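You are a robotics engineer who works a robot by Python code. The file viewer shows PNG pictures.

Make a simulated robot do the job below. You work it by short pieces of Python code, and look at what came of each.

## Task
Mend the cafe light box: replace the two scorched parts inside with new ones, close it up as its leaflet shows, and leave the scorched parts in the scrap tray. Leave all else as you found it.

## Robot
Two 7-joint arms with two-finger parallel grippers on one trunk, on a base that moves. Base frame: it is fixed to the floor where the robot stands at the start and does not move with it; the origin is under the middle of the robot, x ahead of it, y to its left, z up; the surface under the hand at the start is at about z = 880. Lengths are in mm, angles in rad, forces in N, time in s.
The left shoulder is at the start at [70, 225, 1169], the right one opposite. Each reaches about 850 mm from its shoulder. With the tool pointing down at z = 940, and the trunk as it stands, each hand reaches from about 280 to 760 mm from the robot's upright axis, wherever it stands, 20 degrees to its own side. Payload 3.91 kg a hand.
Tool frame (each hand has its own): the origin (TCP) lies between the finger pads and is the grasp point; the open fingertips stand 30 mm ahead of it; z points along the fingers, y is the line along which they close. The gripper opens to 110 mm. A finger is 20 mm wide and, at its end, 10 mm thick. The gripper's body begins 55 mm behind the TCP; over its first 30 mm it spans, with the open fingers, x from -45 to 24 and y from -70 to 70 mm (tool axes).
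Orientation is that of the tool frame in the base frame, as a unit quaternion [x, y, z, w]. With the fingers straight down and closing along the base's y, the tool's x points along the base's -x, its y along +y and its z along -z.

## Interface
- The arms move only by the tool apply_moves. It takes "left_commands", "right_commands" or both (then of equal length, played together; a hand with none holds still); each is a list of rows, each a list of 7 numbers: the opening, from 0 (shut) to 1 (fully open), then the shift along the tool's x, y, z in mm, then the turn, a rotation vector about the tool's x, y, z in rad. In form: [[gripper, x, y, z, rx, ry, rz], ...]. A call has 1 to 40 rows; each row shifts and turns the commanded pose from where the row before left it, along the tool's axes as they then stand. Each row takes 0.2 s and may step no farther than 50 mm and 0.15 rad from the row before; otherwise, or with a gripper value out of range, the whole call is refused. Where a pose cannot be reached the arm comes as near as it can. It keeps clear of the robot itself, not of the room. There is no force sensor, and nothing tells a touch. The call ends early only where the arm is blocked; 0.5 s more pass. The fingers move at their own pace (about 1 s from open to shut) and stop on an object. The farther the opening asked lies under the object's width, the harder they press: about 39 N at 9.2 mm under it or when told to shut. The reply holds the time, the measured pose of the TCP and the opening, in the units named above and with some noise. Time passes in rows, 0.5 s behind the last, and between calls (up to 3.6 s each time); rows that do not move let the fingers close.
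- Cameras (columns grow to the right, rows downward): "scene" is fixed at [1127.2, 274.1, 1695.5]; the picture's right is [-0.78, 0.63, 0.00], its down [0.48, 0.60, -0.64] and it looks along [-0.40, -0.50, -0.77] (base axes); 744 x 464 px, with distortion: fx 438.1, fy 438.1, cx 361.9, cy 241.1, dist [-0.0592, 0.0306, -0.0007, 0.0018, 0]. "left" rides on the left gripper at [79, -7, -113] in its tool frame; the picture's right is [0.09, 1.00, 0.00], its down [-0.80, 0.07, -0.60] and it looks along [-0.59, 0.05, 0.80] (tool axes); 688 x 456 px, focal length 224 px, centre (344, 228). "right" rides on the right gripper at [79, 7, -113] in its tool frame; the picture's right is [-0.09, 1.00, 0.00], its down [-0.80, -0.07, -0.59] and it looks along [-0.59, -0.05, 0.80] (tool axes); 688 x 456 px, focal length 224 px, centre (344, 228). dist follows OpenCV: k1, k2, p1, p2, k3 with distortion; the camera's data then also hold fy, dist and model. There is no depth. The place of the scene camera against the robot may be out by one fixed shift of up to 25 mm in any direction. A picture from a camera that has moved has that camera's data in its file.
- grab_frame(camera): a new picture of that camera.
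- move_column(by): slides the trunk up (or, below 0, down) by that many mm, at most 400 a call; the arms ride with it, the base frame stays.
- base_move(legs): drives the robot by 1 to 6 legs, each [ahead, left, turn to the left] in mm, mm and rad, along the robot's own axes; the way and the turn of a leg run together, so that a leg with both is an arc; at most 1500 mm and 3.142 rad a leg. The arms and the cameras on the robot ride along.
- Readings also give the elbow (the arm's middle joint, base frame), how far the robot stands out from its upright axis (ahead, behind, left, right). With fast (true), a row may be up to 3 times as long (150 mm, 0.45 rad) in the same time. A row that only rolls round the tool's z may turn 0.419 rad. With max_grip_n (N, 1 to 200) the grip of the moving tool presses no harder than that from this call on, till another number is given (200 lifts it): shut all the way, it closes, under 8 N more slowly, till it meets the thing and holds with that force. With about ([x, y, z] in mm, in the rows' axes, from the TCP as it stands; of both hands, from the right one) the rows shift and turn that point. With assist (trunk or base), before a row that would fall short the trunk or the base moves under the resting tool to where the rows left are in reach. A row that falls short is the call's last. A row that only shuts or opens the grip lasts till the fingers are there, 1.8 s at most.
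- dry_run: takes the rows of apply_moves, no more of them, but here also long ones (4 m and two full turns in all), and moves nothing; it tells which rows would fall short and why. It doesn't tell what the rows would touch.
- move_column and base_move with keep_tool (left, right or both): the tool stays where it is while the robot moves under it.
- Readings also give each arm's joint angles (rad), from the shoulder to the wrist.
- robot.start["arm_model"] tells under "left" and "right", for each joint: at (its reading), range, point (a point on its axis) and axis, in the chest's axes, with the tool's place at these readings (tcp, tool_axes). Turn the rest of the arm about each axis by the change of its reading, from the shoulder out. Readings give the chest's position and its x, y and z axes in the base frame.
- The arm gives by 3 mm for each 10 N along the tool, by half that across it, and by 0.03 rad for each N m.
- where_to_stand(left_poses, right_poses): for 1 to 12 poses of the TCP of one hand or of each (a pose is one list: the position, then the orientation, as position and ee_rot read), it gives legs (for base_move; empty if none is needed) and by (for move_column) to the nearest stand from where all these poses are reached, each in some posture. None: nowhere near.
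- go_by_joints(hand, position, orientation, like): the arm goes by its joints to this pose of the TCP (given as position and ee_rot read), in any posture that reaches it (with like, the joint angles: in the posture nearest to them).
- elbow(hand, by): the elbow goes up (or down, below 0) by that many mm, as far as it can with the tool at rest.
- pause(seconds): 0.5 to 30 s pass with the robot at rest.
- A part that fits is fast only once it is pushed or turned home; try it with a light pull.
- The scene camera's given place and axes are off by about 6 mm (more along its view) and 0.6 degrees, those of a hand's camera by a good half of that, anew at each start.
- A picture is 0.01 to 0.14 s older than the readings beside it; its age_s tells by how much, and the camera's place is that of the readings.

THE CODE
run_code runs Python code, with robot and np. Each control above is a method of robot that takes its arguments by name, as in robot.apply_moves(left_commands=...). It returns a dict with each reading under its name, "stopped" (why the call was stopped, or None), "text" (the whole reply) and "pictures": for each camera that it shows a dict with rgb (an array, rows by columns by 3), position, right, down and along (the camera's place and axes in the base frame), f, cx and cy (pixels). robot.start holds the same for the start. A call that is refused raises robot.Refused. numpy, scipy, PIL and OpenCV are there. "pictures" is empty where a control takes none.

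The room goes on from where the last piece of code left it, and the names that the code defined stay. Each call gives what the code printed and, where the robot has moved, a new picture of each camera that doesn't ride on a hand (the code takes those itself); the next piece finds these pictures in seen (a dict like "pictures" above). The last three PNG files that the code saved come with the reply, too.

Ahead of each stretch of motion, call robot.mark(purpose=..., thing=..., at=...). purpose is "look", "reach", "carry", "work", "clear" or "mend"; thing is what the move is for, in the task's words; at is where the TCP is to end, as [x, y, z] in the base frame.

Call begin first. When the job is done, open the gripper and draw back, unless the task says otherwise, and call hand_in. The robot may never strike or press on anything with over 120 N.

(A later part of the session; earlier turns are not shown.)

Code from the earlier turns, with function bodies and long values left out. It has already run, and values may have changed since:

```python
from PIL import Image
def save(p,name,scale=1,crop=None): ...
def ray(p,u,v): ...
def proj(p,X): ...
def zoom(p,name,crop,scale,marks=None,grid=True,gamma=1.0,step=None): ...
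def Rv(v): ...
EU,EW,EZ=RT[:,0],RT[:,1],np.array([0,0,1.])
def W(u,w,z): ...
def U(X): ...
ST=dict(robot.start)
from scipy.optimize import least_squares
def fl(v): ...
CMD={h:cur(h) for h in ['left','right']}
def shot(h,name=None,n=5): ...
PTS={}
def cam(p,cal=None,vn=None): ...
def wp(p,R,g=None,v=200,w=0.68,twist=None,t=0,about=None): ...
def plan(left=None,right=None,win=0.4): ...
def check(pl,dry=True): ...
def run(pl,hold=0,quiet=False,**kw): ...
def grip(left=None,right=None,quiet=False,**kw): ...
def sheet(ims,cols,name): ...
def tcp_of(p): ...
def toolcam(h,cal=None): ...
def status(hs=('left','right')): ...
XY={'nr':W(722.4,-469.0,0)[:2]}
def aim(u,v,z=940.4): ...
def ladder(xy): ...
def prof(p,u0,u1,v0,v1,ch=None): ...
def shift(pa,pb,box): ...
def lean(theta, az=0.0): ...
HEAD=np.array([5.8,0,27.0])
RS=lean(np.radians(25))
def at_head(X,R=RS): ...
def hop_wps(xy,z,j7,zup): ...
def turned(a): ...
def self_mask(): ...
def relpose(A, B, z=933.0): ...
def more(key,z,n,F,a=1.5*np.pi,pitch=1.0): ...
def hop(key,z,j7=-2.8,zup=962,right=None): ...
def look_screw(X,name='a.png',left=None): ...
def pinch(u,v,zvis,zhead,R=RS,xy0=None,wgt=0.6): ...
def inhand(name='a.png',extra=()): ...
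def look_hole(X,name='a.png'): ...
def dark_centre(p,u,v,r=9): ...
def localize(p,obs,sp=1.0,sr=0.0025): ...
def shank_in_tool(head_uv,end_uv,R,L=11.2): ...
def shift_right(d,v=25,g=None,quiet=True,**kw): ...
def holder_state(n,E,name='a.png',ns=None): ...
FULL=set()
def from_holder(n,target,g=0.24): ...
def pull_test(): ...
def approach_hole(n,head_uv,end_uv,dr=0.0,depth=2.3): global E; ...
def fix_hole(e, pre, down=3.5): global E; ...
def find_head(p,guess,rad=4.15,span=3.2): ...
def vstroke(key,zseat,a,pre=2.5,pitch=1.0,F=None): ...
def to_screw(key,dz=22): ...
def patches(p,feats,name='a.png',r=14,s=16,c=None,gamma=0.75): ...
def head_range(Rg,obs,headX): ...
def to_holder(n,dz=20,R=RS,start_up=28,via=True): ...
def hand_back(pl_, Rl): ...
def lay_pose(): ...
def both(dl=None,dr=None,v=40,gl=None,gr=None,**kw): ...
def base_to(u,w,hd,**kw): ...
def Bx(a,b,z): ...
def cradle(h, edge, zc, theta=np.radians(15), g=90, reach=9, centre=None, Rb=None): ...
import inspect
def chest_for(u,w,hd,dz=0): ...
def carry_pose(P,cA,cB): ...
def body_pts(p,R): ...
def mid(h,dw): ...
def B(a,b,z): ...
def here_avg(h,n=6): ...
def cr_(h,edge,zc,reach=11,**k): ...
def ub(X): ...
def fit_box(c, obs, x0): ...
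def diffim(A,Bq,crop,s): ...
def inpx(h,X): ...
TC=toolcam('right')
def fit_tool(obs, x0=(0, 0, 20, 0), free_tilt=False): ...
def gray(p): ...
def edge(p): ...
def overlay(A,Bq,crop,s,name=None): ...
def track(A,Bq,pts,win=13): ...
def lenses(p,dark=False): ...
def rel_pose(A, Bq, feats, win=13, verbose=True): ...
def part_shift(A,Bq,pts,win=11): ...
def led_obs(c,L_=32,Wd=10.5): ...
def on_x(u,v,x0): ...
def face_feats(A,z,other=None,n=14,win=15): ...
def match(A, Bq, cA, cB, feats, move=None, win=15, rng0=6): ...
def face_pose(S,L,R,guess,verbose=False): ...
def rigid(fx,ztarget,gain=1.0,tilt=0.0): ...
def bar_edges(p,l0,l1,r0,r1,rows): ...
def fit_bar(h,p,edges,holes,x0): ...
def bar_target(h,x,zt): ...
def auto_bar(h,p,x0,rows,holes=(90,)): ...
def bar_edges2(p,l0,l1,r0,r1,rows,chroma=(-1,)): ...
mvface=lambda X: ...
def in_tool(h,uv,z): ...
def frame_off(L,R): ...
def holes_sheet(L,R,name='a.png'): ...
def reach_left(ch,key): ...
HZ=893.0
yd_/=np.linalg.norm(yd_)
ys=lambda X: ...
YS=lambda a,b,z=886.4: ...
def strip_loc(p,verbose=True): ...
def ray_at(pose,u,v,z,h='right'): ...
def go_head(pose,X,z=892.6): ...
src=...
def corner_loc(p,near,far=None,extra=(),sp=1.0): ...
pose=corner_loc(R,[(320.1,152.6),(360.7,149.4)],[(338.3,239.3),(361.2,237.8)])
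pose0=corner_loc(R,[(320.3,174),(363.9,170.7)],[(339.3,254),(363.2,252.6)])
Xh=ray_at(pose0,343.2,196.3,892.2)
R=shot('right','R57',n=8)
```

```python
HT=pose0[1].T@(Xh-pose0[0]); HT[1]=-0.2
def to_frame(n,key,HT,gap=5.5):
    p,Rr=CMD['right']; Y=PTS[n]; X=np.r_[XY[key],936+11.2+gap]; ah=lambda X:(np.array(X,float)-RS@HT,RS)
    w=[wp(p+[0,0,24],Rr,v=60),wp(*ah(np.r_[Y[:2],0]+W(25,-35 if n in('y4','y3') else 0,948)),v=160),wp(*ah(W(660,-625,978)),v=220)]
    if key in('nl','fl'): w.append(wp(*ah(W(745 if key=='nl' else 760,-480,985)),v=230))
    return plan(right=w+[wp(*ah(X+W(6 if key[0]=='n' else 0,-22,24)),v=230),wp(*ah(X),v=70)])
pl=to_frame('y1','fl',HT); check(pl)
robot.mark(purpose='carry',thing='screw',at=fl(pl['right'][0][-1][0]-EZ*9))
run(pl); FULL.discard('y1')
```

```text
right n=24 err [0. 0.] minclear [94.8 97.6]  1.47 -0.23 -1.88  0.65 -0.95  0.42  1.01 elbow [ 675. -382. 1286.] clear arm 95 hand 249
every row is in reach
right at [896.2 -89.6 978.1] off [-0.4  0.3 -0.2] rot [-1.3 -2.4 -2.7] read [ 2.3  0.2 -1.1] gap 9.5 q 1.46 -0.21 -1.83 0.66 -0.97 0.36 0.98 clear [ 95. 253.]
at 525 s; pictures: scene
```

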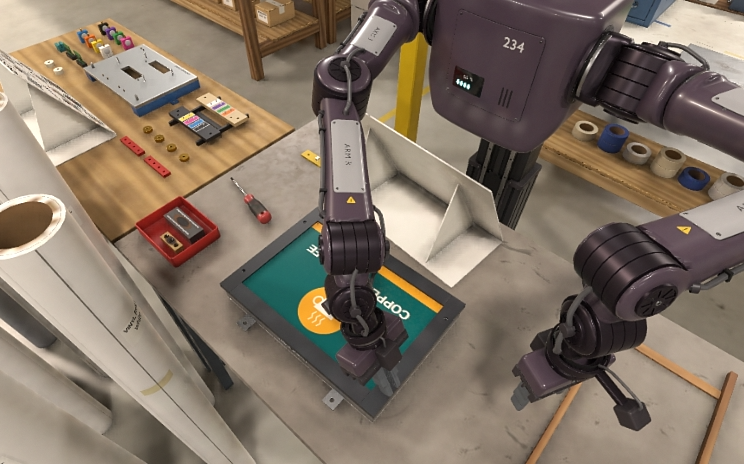

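```python
R=shot('right','R58',n=10); cr=cam(R)
HX=lambda k:np.r_[XY[k],936.0]
def hole_look(R,key,other,name='a.png',marks=()):
    cr=cam(R); m=proj(cr,HX(key)); m2=proj(cr,HX(other)); u,v=m2.round().astype(int); print('pred',m,m2)
    sheet([zoom(R,None,(322,162,366,210),20,[m,*marks],step=5,gamma=0.7),zoom(R,None,(u-22,v-24,u+22,v+24),20,[m2],step=5,gamma=0.7)],2,name)
hole_look(R,'fl','nl'); save(R,'b.png',2)
```

```text
pred [342.4 177.8] [604.2 155.4]
at 525 s; pictures: a.png, b.png
```

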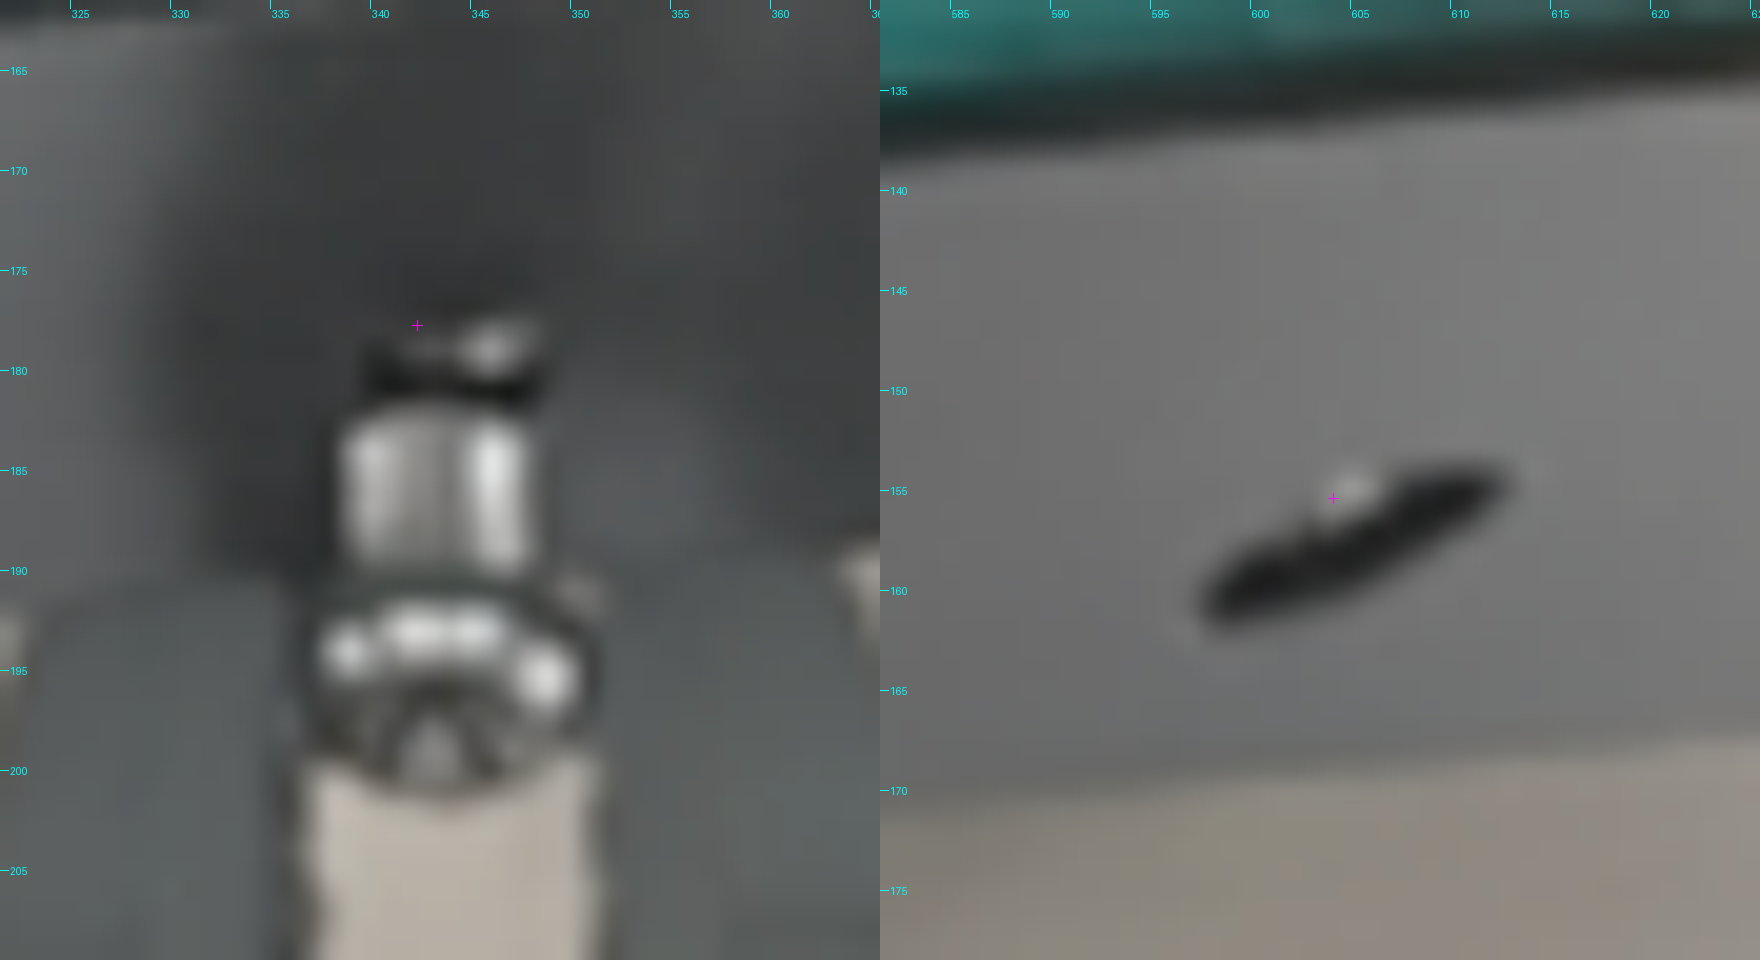

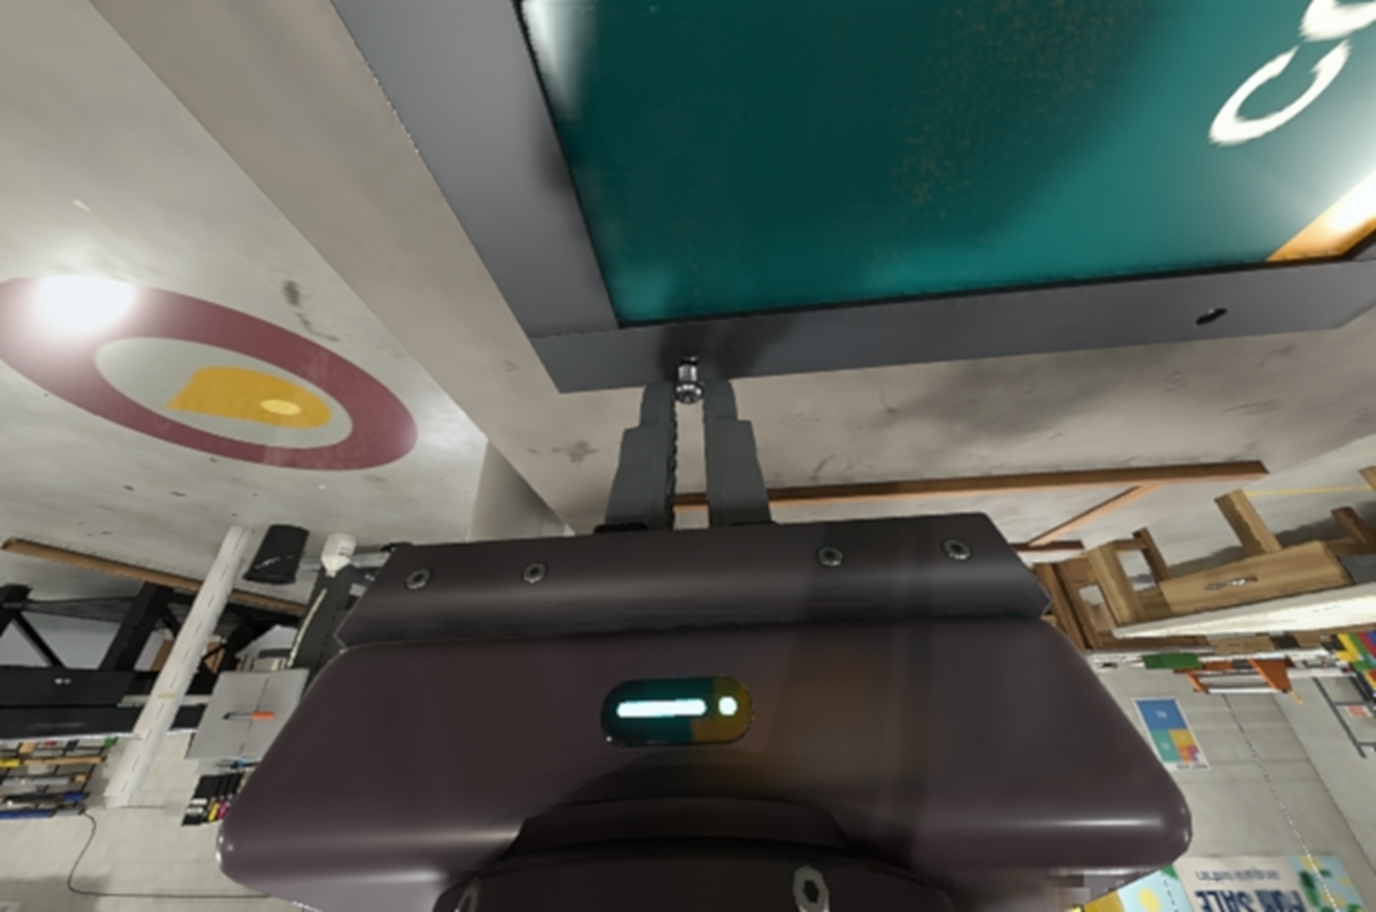

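```python
HOLES={k:B(a,b,936) for k,(a,b) in dict(fl=(89.6,191.6),nl=(-90.4,191.6),fr=(89.6,-190.4),nr=(-90.4,-190.4)).items()}
print({k:U(HOLES[k]-HX(k)) for k in HOLES})
def hole_loc(p,obs):
    p0,R0=tcp_of(p); pm=(p0+p['tcp'][0])/2; tc=toolcam('right'); X=np.array([HOLES[k] for k in obs]); uv=np.array(list(obs.values()))
    s=least_squares(lambda x:np.r_[((proj(tc,(X-(pm+x[:3]))@(Rv(x[3:]*1e-3)@R0))-uv)/0.25).ravel(),x[:3]/np.array([2,2,1.5]),x[3:]/2.0],np.zeros(6))
    print('loc',U(pm+s.x[:3]-p0).round(1).tolist(),s.x[3:].round(1),'res px',(np.abs(s.fun[:-6]).max()*0.25).round(2)); return pm+s.x[:3],Rv(s.x[3:]*1e-3)@R0
def end_in_tool(HT,end_uv,Rw,L_=11.2):
    e0=HT+Rw.T@(-EZ)*L_; o,d=ray(TC,*end_uv); e=o+d*((e0-o)@d); print('end',e,'lean',U(Rw@(e-e0))); return e
pose=hole_loc(R,{'fl':(344.3,179.6),'nl':(605.2,157.5)})
E=end_in_tool(HT,(343.1,184.0),pose[1]); e=pose[0]+pose[1]@E-HOLES['fl']; print('end - hole',U(e))
```

```text
{'fl': array([ 0.2, -0.4,  0. ]), 'nl': array([ 0.2, -0.7,  0. ]), 'fr': array([ 0.2, -0.5,  0. ]), 'nr': array([-0.7, -0.2,  0. ])}
loc [1.4, -1.7, -0.7] [ 0.  -0.5  0.7] res px 0.05
end [10.7 -0.2 35.5] lean [0.1 0.1 0.2]
end - hole [ 1.  -0.9  4.7]
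at 525 s; pictures: none, as the robot has not moved
```

```python
def insert(e,depth=2.5):
    p,Rr=CMD['right']; run(plan(right=[wp(p-e+[0,0,2.2],Rr,v=10),wp(p-e+[0,0,-depth],Rr,v=8)],win=0.2))
def other_hole(R,other):
    m=proj(cam(R),HOLES[other]); return m
insert(e)
R=shot('right','R59',n=10); hole_look(R,'fl','nl',marks=[proj(TC,E)])
```

```text
right at [897.4 -89.6 971. ] off [ 1.7 -0.5 -0.1] rot [ 0.1 -4.5 -2.5] read [ 0.3  0.2 -1.9] gap 9.5 q 1.44 -0.21 -1.83 0.65 -0.96 0.36 0.98 clear [ 94. 254.]
pred [344.5 185.2] [612.8 163.4]
at 526 s; pictures: scene, a.png
```

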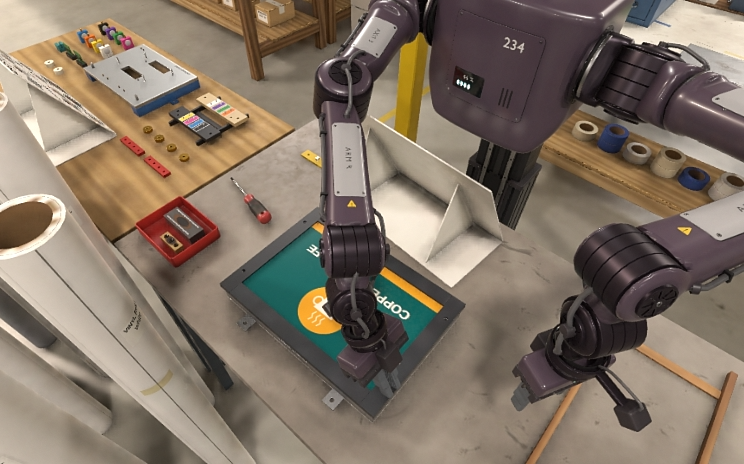

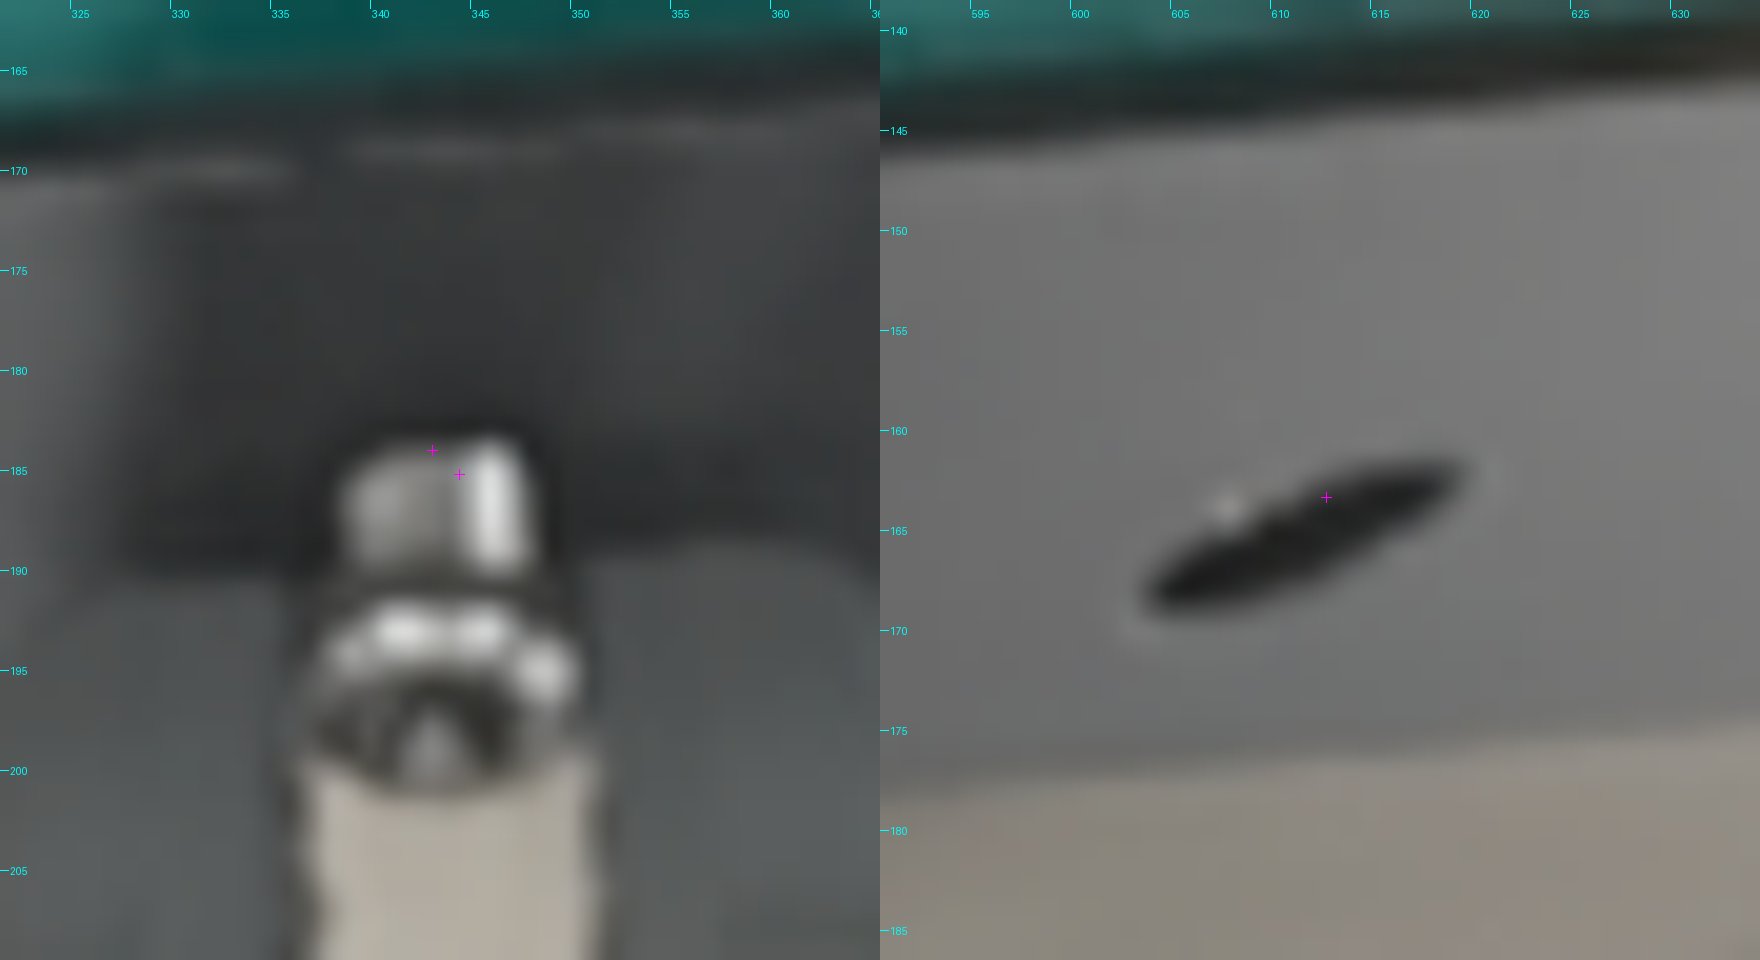

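```python
def set_down(dz=1.0):
    p,Rr=CMD['right']; run(plan(right=[wp(p-[0,0,dz],Rr,v=6)],win=0.1),quiet=True); p=CMD['right'][0]
    robot.mark(purpose='clear',thing='screw',at=fl(p+EZ*22))
    run(plan(right=[wp(p+[0,0,0.5],Rr,g=0.24,t=0.8)],win=0.1),quiet=True)
    return shot('right',None,8)
def to_screw_in_holder(n,key):
    p,Rr=CMD['right']; Y=PTS[n]
    w=[wp(p+[0,0,24],Rr,v=80),wp(p+W(6 if key[0]=='n' else 0,-25,40),Rr,v=200)]
    if key in('nl','fl'): w.append(wp(*at_head(W(745 if key=='nl' else 760,-480,985)),v=240))
    w+=[wp(*at_head(W(660,-625,978)),v=240),wp(*at_head(np.r_[Y[:2],0]+W(25,-35 if n in('y4','y3') else 0,945)),v=200),wp(*at_head(np.r_[Y[:2],HZ+14]),v=100)]
    return plan(right=w)
R=set_down(); print(ST['right_finger_gap'])
zoom(R,'a.png',(322,162,366,210),20,step=5,gamma=0.7)
pl=to_screw_in_holder('y2','fl'); check(pl,dry=False)
```

```text
26.4
right n=22 err [0. 0.] minclear [94.9 91.3]  1.39  2.04 -2.02  2.04 -1.02  0.25 -0.07 elbow [ 274. -738. 1338.] clear arm 123 hand 98
at 529 s; pictures: scene, a.png
```

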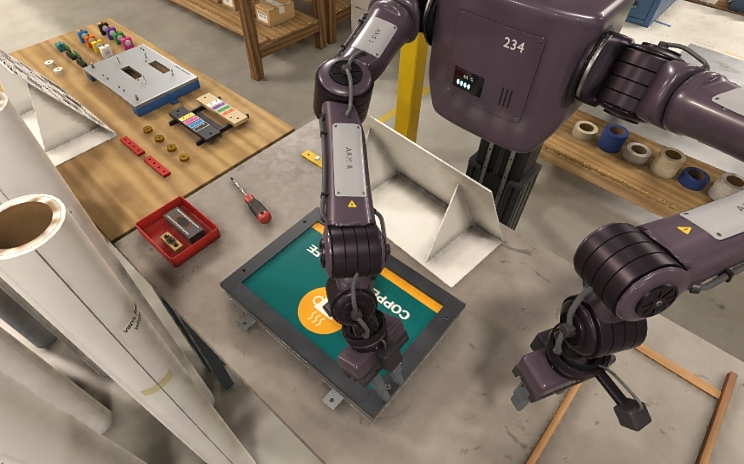

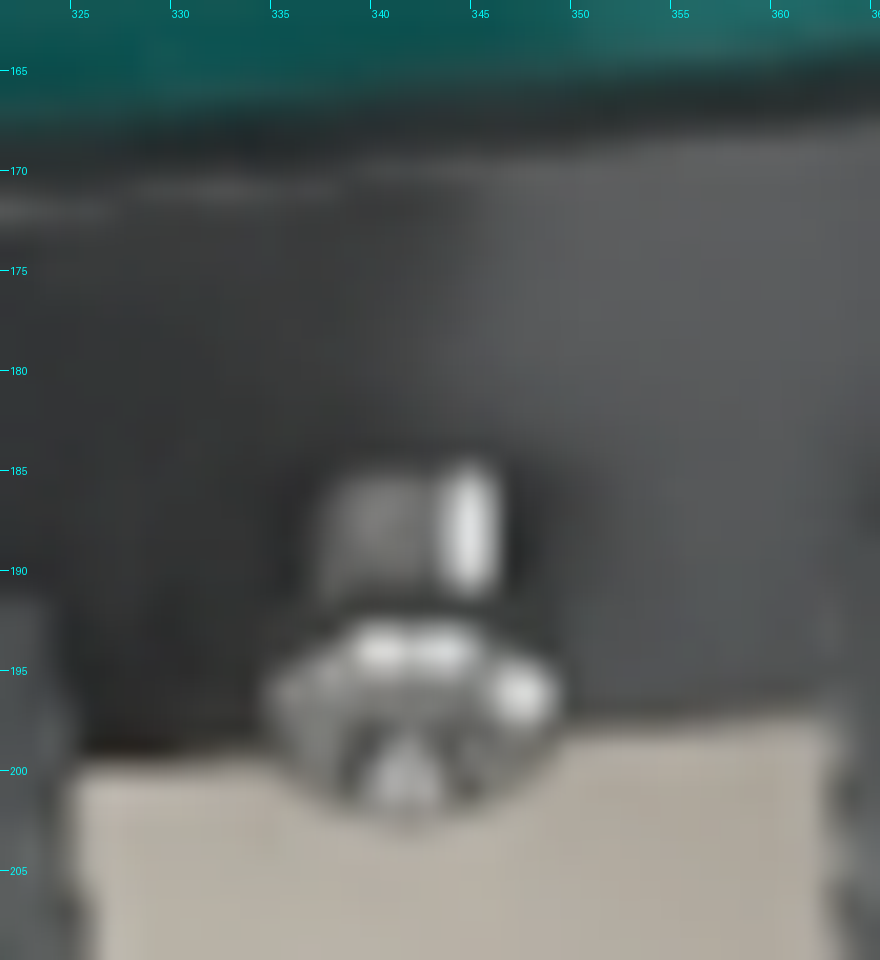

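```python
import inspect
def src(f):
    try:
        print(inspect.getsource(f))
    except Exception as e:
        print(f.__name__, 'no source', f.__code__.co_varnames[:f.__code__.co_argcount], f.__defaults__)
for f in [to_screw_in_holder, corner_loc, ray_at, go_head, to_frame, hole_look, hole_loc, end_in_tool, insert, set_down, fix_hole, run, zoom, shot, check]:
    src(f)
print(FULL, HOLES, HT)
print({k:np.round(v,1) for k,v in PTS.items() if k.startswith('y')})
```

```text
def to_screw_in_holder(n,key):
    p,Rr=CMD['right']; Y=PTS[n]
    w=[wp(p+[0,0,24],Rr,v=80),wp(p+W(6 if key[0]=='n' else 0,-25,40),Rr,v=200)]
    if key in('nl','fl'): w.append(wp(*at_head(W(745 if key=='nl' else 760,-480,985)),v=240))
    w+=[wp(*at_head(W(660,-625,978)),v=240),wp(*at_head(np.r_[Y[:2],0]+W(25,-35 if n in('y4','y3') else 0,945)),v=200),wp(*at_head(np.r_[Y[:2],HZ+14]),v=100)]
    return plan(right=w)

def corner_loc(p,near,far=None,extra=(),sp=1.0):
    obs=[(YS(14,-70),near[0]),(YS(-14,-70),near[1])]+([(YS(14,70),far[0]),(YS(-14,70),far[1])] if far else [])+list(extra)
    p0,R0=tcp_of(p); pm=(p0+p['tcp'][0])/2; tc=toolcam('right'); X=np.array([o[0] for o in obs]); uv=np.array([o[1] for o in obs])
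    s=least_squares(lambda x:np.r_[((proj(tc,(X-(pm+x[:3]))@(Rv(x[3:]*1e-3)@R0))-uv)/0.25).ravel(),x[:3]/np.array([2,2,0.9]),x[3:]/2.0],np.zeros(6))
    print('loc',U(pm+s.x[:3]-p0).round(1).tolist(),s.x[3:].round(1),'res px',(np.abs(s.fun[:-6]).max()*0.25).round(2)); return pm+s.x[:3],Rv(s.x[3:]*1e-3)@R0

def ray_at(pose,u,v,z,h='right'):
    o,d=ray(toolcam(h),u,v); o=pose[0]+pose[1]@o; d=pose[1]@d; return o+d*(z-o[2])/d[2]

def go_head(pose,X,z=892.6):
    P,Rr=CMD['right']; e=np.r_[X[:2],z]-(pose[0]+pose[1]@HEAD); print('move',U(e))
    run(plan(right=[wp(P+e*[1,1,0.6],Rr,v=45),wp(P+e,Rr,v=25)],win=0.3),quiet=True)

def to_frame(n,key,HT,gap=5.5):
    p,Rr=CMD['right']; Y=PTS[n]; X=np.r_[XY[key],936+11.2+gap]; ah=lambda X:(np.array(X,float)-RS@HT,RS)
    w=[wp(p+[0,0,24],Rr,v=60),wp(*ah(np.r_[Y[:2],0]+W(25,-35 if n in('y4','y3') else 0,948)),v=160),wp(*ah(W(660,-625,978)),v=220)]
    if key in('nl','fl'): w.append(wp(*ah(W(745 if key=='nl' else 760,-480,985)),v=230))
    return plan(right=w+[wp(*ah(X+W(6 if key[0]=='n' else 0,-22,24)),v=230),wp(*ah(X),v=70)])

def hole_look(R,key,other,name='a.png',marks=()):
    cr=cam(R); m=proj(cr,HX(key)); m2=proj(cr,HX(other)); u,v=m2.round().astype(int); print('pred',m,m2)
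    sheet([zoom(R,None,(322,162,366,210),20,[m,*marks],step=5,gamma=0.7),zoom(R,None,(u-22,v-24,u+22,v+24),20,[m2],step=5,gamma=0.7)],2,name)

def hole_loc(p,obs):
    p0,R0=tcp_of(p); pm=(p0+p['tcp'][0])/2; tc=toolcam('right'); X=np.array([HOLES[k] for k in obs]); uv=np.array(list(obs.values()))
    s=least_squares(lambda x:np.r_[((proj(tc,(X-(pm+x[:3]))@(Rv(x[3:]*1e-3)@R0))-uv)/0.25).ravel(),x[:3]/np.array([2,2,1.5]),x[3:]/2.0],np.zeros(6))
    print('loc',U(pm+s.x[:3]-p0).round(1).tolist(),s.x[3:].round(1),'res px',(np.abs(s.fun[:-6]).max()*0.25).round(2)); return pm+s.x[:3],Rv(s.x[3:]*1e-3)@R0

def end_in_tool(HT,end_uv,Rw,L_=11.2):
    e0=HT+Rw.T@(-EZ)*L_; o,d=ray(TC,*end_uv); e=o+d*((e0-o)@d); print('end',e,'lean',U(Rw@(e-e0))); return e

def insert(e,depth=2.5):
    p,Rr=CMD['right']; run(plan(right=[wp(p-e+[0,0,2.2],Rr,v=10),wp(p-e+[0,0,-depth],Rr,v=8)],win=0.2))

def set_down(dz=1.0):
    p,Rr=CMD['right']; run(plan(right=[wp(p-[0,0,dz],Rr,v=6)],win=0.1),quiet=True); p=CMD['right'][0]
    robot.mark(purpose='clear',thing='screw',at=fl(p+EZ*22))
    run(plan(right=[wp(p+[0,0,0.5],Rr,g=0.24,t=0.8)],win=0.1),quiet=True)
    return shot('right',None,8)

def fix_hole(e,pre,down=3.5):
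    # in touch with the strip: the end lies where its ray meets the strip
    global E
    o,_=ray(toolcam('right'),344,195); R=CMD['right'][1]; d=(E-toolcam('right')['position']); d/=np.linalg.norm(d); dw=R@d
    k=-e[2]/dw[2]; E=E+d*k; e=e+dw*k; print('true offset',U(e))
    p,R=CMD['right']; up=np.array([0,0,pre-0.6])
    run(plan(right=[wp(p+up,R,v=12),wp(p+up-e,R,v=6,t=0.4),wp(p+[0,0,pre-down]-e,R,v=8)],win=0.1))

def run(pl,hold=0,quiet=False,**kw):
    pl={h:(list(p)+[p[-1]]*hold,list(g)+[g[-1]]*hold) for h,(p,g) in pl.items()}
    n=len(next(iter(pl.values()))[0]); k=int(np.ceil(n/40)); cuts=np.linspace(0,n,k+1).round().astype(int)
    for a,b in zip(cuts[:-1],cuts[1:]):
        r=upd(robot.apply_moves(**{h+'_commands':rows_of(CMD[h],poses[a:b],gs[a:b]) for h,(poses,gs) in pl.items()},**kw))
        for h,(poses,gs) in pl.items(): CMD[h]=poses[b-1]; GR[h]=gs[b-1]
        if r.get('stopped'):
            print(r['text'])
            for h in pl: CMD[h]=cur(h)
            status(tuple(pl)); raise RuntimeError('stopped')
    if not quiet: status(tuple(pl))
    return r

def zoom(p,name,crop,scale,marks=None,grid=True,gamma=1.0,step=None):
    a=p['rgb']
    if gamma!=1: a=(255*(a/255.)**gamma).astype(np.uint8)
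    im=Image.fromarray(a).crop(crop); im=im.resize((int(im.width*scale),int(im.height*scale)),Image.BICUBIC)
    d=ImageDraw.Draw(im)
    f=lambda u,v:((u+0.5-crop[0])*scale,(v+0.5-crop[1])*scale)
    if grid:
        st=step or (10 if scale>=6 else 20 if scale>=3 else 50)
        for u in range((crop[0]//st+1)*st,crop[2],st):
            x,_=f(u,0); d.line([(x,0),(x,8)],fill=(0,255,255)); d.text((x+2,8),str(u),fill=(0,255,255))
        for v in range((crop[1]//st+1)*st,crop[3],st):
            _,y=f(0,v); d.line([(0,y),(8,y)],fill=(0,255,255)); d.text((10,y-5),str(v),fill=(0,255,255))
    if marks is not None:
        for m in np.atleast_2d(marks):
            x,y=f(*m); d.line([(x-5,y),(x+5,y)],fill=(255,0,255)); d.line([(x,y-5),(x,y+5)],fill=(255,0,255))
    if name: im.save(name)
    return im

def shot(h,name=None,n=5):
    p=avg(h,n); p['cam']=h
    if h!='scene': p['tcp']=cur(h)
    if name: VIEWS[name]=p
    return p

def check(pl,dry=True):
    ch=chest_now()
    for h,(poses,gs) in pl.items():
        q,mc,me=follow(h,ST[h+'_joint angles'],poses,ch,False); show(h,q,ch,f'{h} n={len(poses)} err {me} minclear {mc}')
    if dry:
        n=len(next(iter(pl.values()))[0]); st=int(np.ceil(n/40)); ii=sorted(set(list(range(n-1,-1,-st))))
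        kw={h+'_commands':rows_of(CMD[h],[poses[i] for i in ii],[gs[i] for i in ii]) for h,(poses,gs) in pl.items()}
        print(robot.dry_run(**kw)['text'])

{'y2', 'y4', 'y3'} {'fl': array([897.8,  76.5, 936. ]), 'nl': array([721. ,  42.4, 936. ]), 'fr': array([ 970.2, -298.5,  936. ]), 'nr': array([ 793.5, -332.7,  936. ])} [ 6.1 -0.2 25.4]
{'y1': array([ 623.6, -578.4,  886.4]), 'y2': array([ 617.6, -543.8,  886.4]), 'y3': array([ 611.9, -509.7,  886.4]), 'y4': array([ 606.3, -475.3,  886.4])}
at 529 s; pictures: none, as the robot has not moved
```

```python
pl=to_screw_in_holder('y2','fl')
robot.mark(purpose='reach',thing='screw',at=fl(at_head(np.r_[PTS['y2'][:2],HZ])[0]))
run(pl)
R=shot('right','h_y2',8)
save(R,'b.png') if False else None
zoom(R,'a.png',(304,130,384,265),8,marks=[proj(cam(R),PTS[k]) for k in ('y1','y2','y3','y4')],gamma=0.8)
print([proj(cam(R),YS(a,b)).round(1) for a,b in((14,-70),(-14,-70),(14,70),(-14,70))])
```

```text
right at [ 508.6 -652.1  935.4] off [-1.8 -0.4  1.5] rot [-0.5 -4.8 -3.8] read [ 1.4 -1.1 -1.6] gap 26.4 q 1.55 2.05 -2.12 2.02 -1.07 0.21 -0.10 clear [123.  97.]
[array([308. , 107.8]), array([358.9, 103.7]), array([334.3, 228.1]), array([359.7, 226.6])]
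at 536 s; pictures: scene, a.png
```

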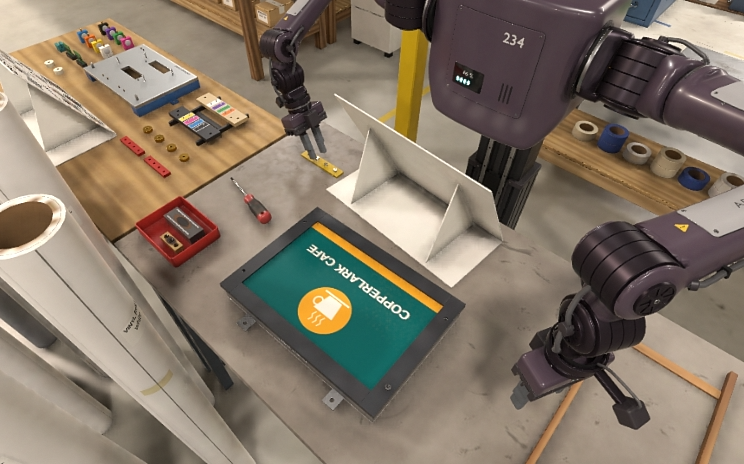

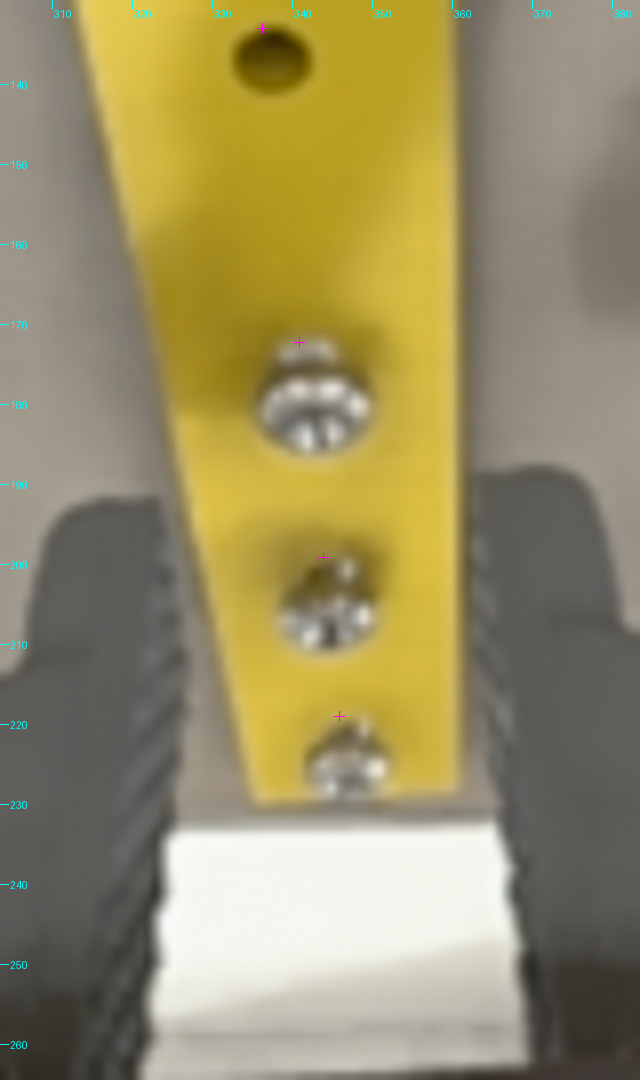

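```python
sheet([zoom(R,None,(300,98,370,148),12,step=5,gamma=0.9),zoom(R,None,(322,163,366,238),12,step=5,gamma=0.9)],2,'a.png')
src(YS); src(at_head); print(HEAD,HZ)
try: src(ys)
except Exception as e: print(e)
```

```text
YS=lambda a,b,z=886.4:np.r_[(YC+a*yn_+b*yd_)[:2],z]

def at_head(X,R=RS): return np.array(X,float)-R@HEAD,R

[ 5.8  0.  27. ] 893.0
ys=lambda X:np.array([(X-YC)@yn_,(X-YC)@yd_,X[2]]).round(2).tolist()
at 536 s; pictures: a.png
```

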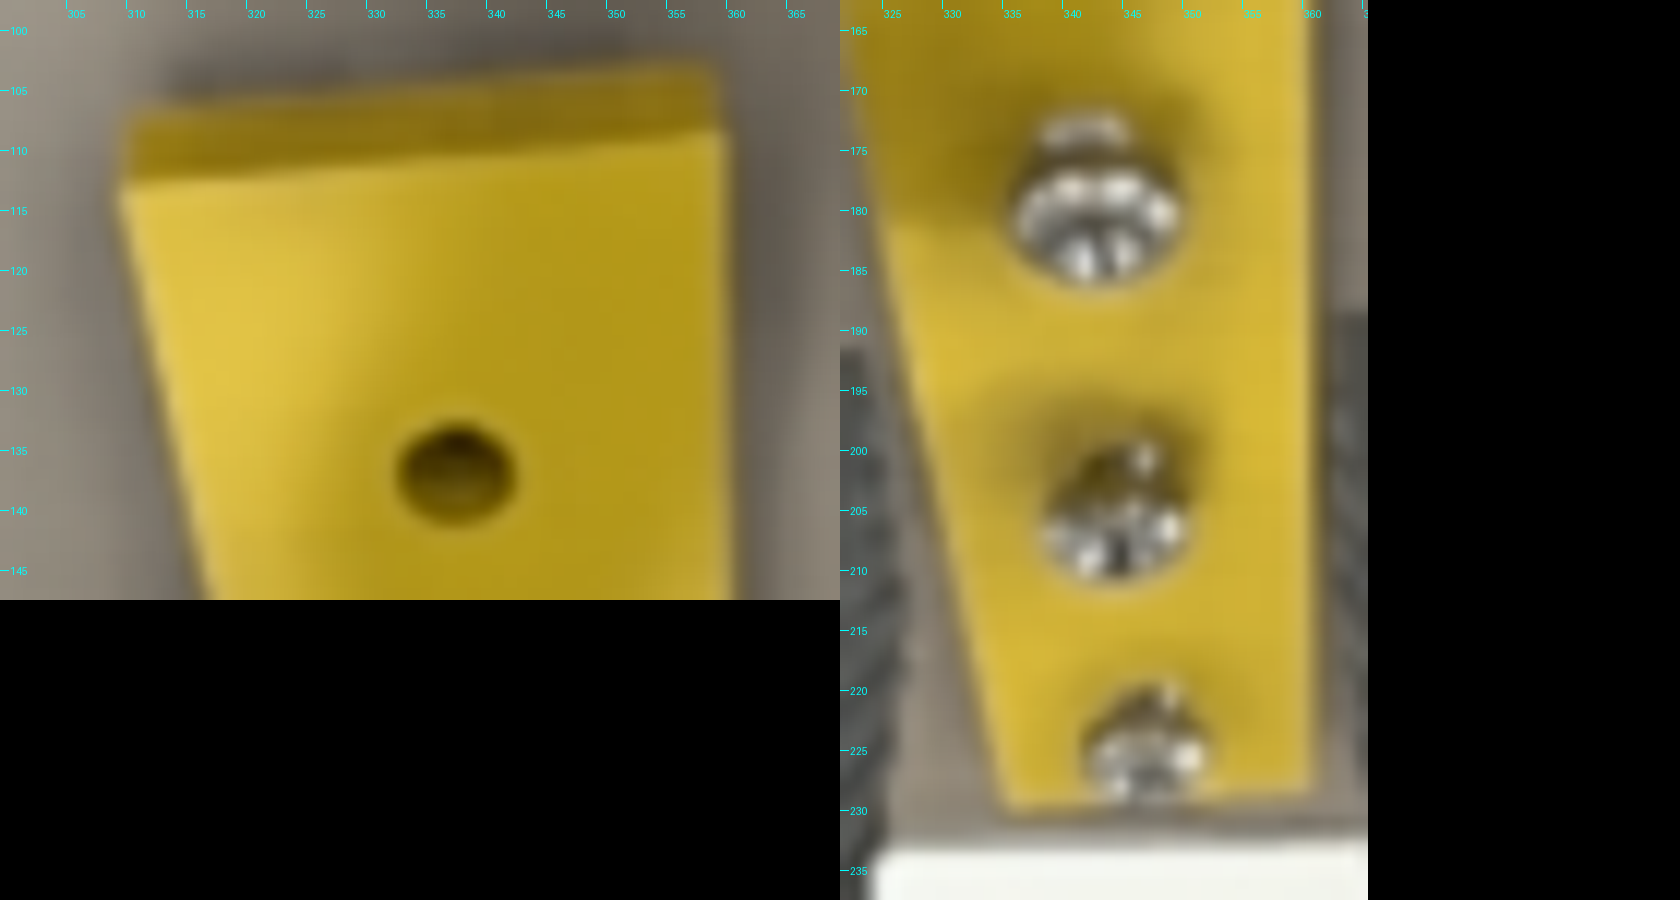

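```python
pose=corner_loc(R,[(309.1,112.8),(360.2,108.3)],[(335.0,230.2),(361.0,228.6)],extra=[(PTS['y1'],(337.5,137.0))])
Xh=ray_at(pose,342.8,180.7,892.2); print(ys(Xh), ys(PTS['y2']))
for uv,k in (((344.4,206.0),'y3'),((347.0,225.3),'y4')): print(k,ys(ray_at(pose,*uv,892.2)),ys(PTS[k]))
print(U(np.r_[Xh[:2],892.5]-(pose[0]+pose[1]@HEAD)))
```

```text
loc [0.6, -1.5, -1.9] [ 0.4  0.4 -2.2] res px 0.4
[-0.61, -18.2, 892.2] [-0.07, -17.26, 886.4]
y3 [0.4, 15.21, 892.2] [-0.06, 17.38, 886.39]
y4 [0.06, 50.1, 892.2] [0.06, 52.21, 886.38]
[  0.5   1.  -14.1]
at 536 s; pictures: none, as the robot has not moved
```

```python
go_head(pose,Xh+0.3*yd_,892.5)
R=shot('right','h_y2b',8)
zoom(R,'a.png',(304,115,384,265),7,marks=[proj(TC,HEAD)],gamma=0.8)
print(proj(TC,HEAD),[proj(cam(R),YS(a,b)).round(1) for a,b in((14,-70),(-14,-70),(14,70),(-14,70))])
```

```text
move [  0.5   1.3 -14.1]
[344.  195.6] [array([306.6, 119.7]), array([361.7, 115.2]), array([334.8, 238.6]), array([361.3, 237. ])]
at 537 s; pictures: scene, a.png
```

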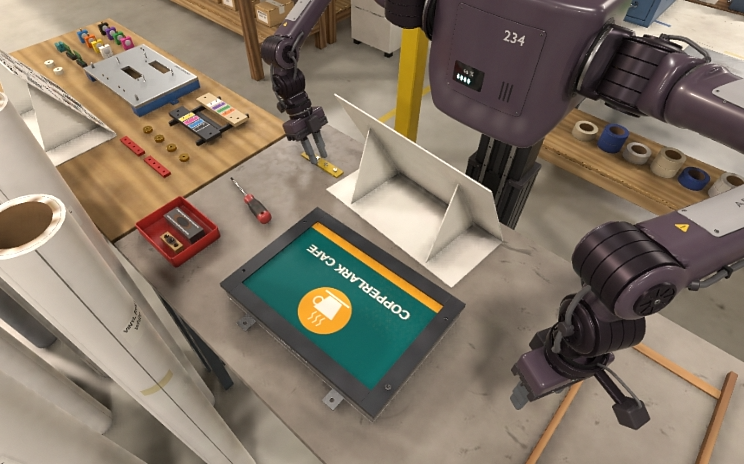

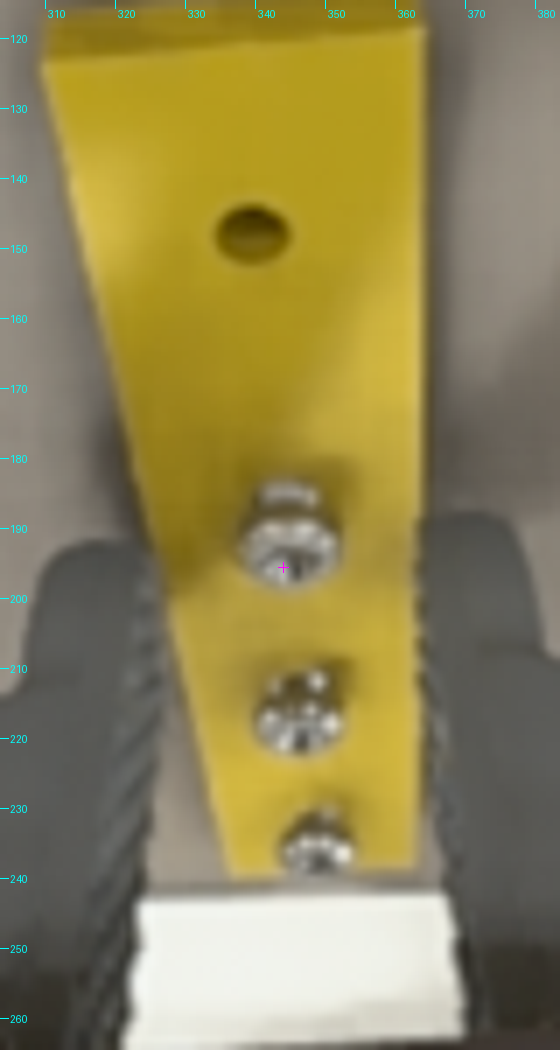

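```python
pose=corner_loc(R,[(309.3,123.3),(364.3,118.2)],[(336.5,240.2),(363.0,238.7)],extra=[(PTS['y1'],(339.6,148.1))])
Xh=ray_at(pose,345.1,192.8,892.2); print(ys(Xh))
HT=pose[1].T@(Xh-pose[0]); print('HT',HT)
print(U(np.r_[Xh[:2],892.5]-(pose[0]+pose[1]@HEAD)))
# finger tip corners height
for x in (-10,10): print(x,(pose[0]+pose[1]@np.array([x,0,30]))[2])
print(proj(TC,np.array([6.1,-0.2,25.4])))
```

```text
loc [1.4, -0.9, -1.5] [-0.6  0.3 -2.5] res px 0.26
[-0.69, -17.95, 892.2]
HT [ 8.1  1.  26.6]
[-1.  -2.3 -0.3]
-10 896.7509902616245
10 888.3292235915189
[343.7 196.3]
at 537 s; pictures: none, as the robot has not moved
```

```python
P,Rr=CMD['right']; e=np.r_[Xh[:2],892.3]-(pose[0]+pose[1]@HEAD)
run(plan(right=[wp(P+e,Rr,v=15)],win=0.1),quiet=True)
R0_=shot('right','h_y2c',6)
grip(right=0)
R=shot('right','h_y2d',8)
sheet([zoom(R0_,None,(314,165,374,225),10,marks=[proj(TC,HEAD)],gamma=0.8),zoom(R,None,(314,165,374,225),10,marks=[proj(TC,HEAD)],gamma=0.8)],2,'a.png')
```

```text
right at [ 509.9 -649.9  919.8] off [-0.1  2.7  0.5] rot [-0.1 -4.1 -4.6] read [-0.2 -0.7 -1.6] gap 9.4 q 1.54 2.01 -2.18 2.00 -1.01 0.20 -0.09 clear [123.  95.]
at 539 s; pictures: scene, a.png
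```

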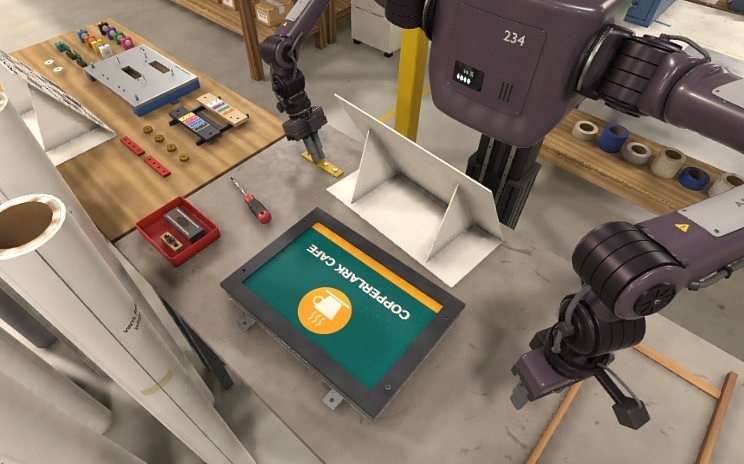

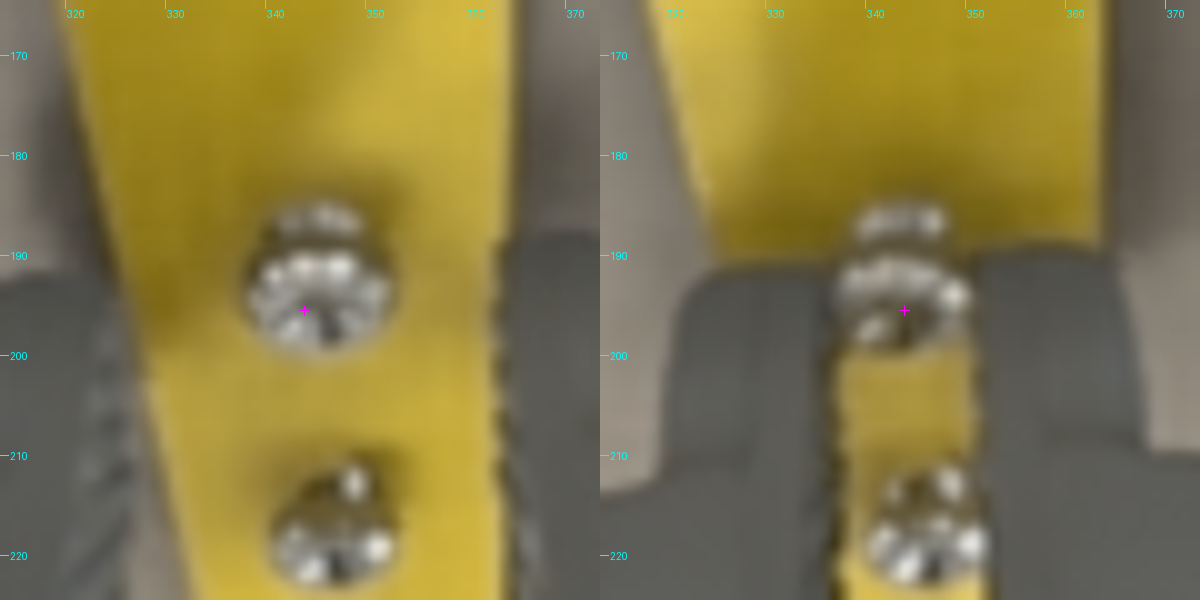

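```python
o,d=ray(TC,343.6,194.4); g0=np.array([7.0,-0.2,26.3]); HT=o+d*((g0-o)@d); print(HT)
pl=to_frame('y2','nl',HT); check(pl)
robot.mark(purpose='carry',thing='screw',at=fl(np.r_[XY['nl'],936+11.2-3]-RS@HT))
run(pl); FULL.discard('y2')
R=shot('right','c_nl',8)
hole_look(R,'nl','fl') if False else None
cr=cam(R); print({k:proj(cr,HX(k)).round(1) for k in HOLES})
save(R,'b.png') if 0 else Image.fromarray(R['rgb']).resize((1376,912),Image.BICUBIC).save('b.png')
m=proj(cr,HX('nl')); zoom(R,'a.png',(322,162,366,210),20,[m],step=5,gamma=0.7)
```

```text
[ 7.1 -0.2 26.4]
right n=23 err [0. 0.] minclear [94.3 72.3]  1.45  0.11 -1.81  1.60 -0.89 -0.08  1.44 elbow [ 689. -478. 1291.] clear arm 94 hand 78
every row is in reach
right at [717.  -89.9 978. ] off [ 0.3  1.3 -1.6] rot [-2.  -3.8 -4. ] read [ 1.2 -0.4 -0.6] gap 9.4 q 1.42 0.11 -1.79 1.59 -0.90 -0.10 1.42 clear [96. 81.]
{'fl': array([112.9, 196.3]), 'nl': array([343.4, 176.6]), 'fr': array([641.3, 512.9]), 'nr': array([390.3, 510.4])}
at 545 s; pictures: scene, b.png, a.png
```

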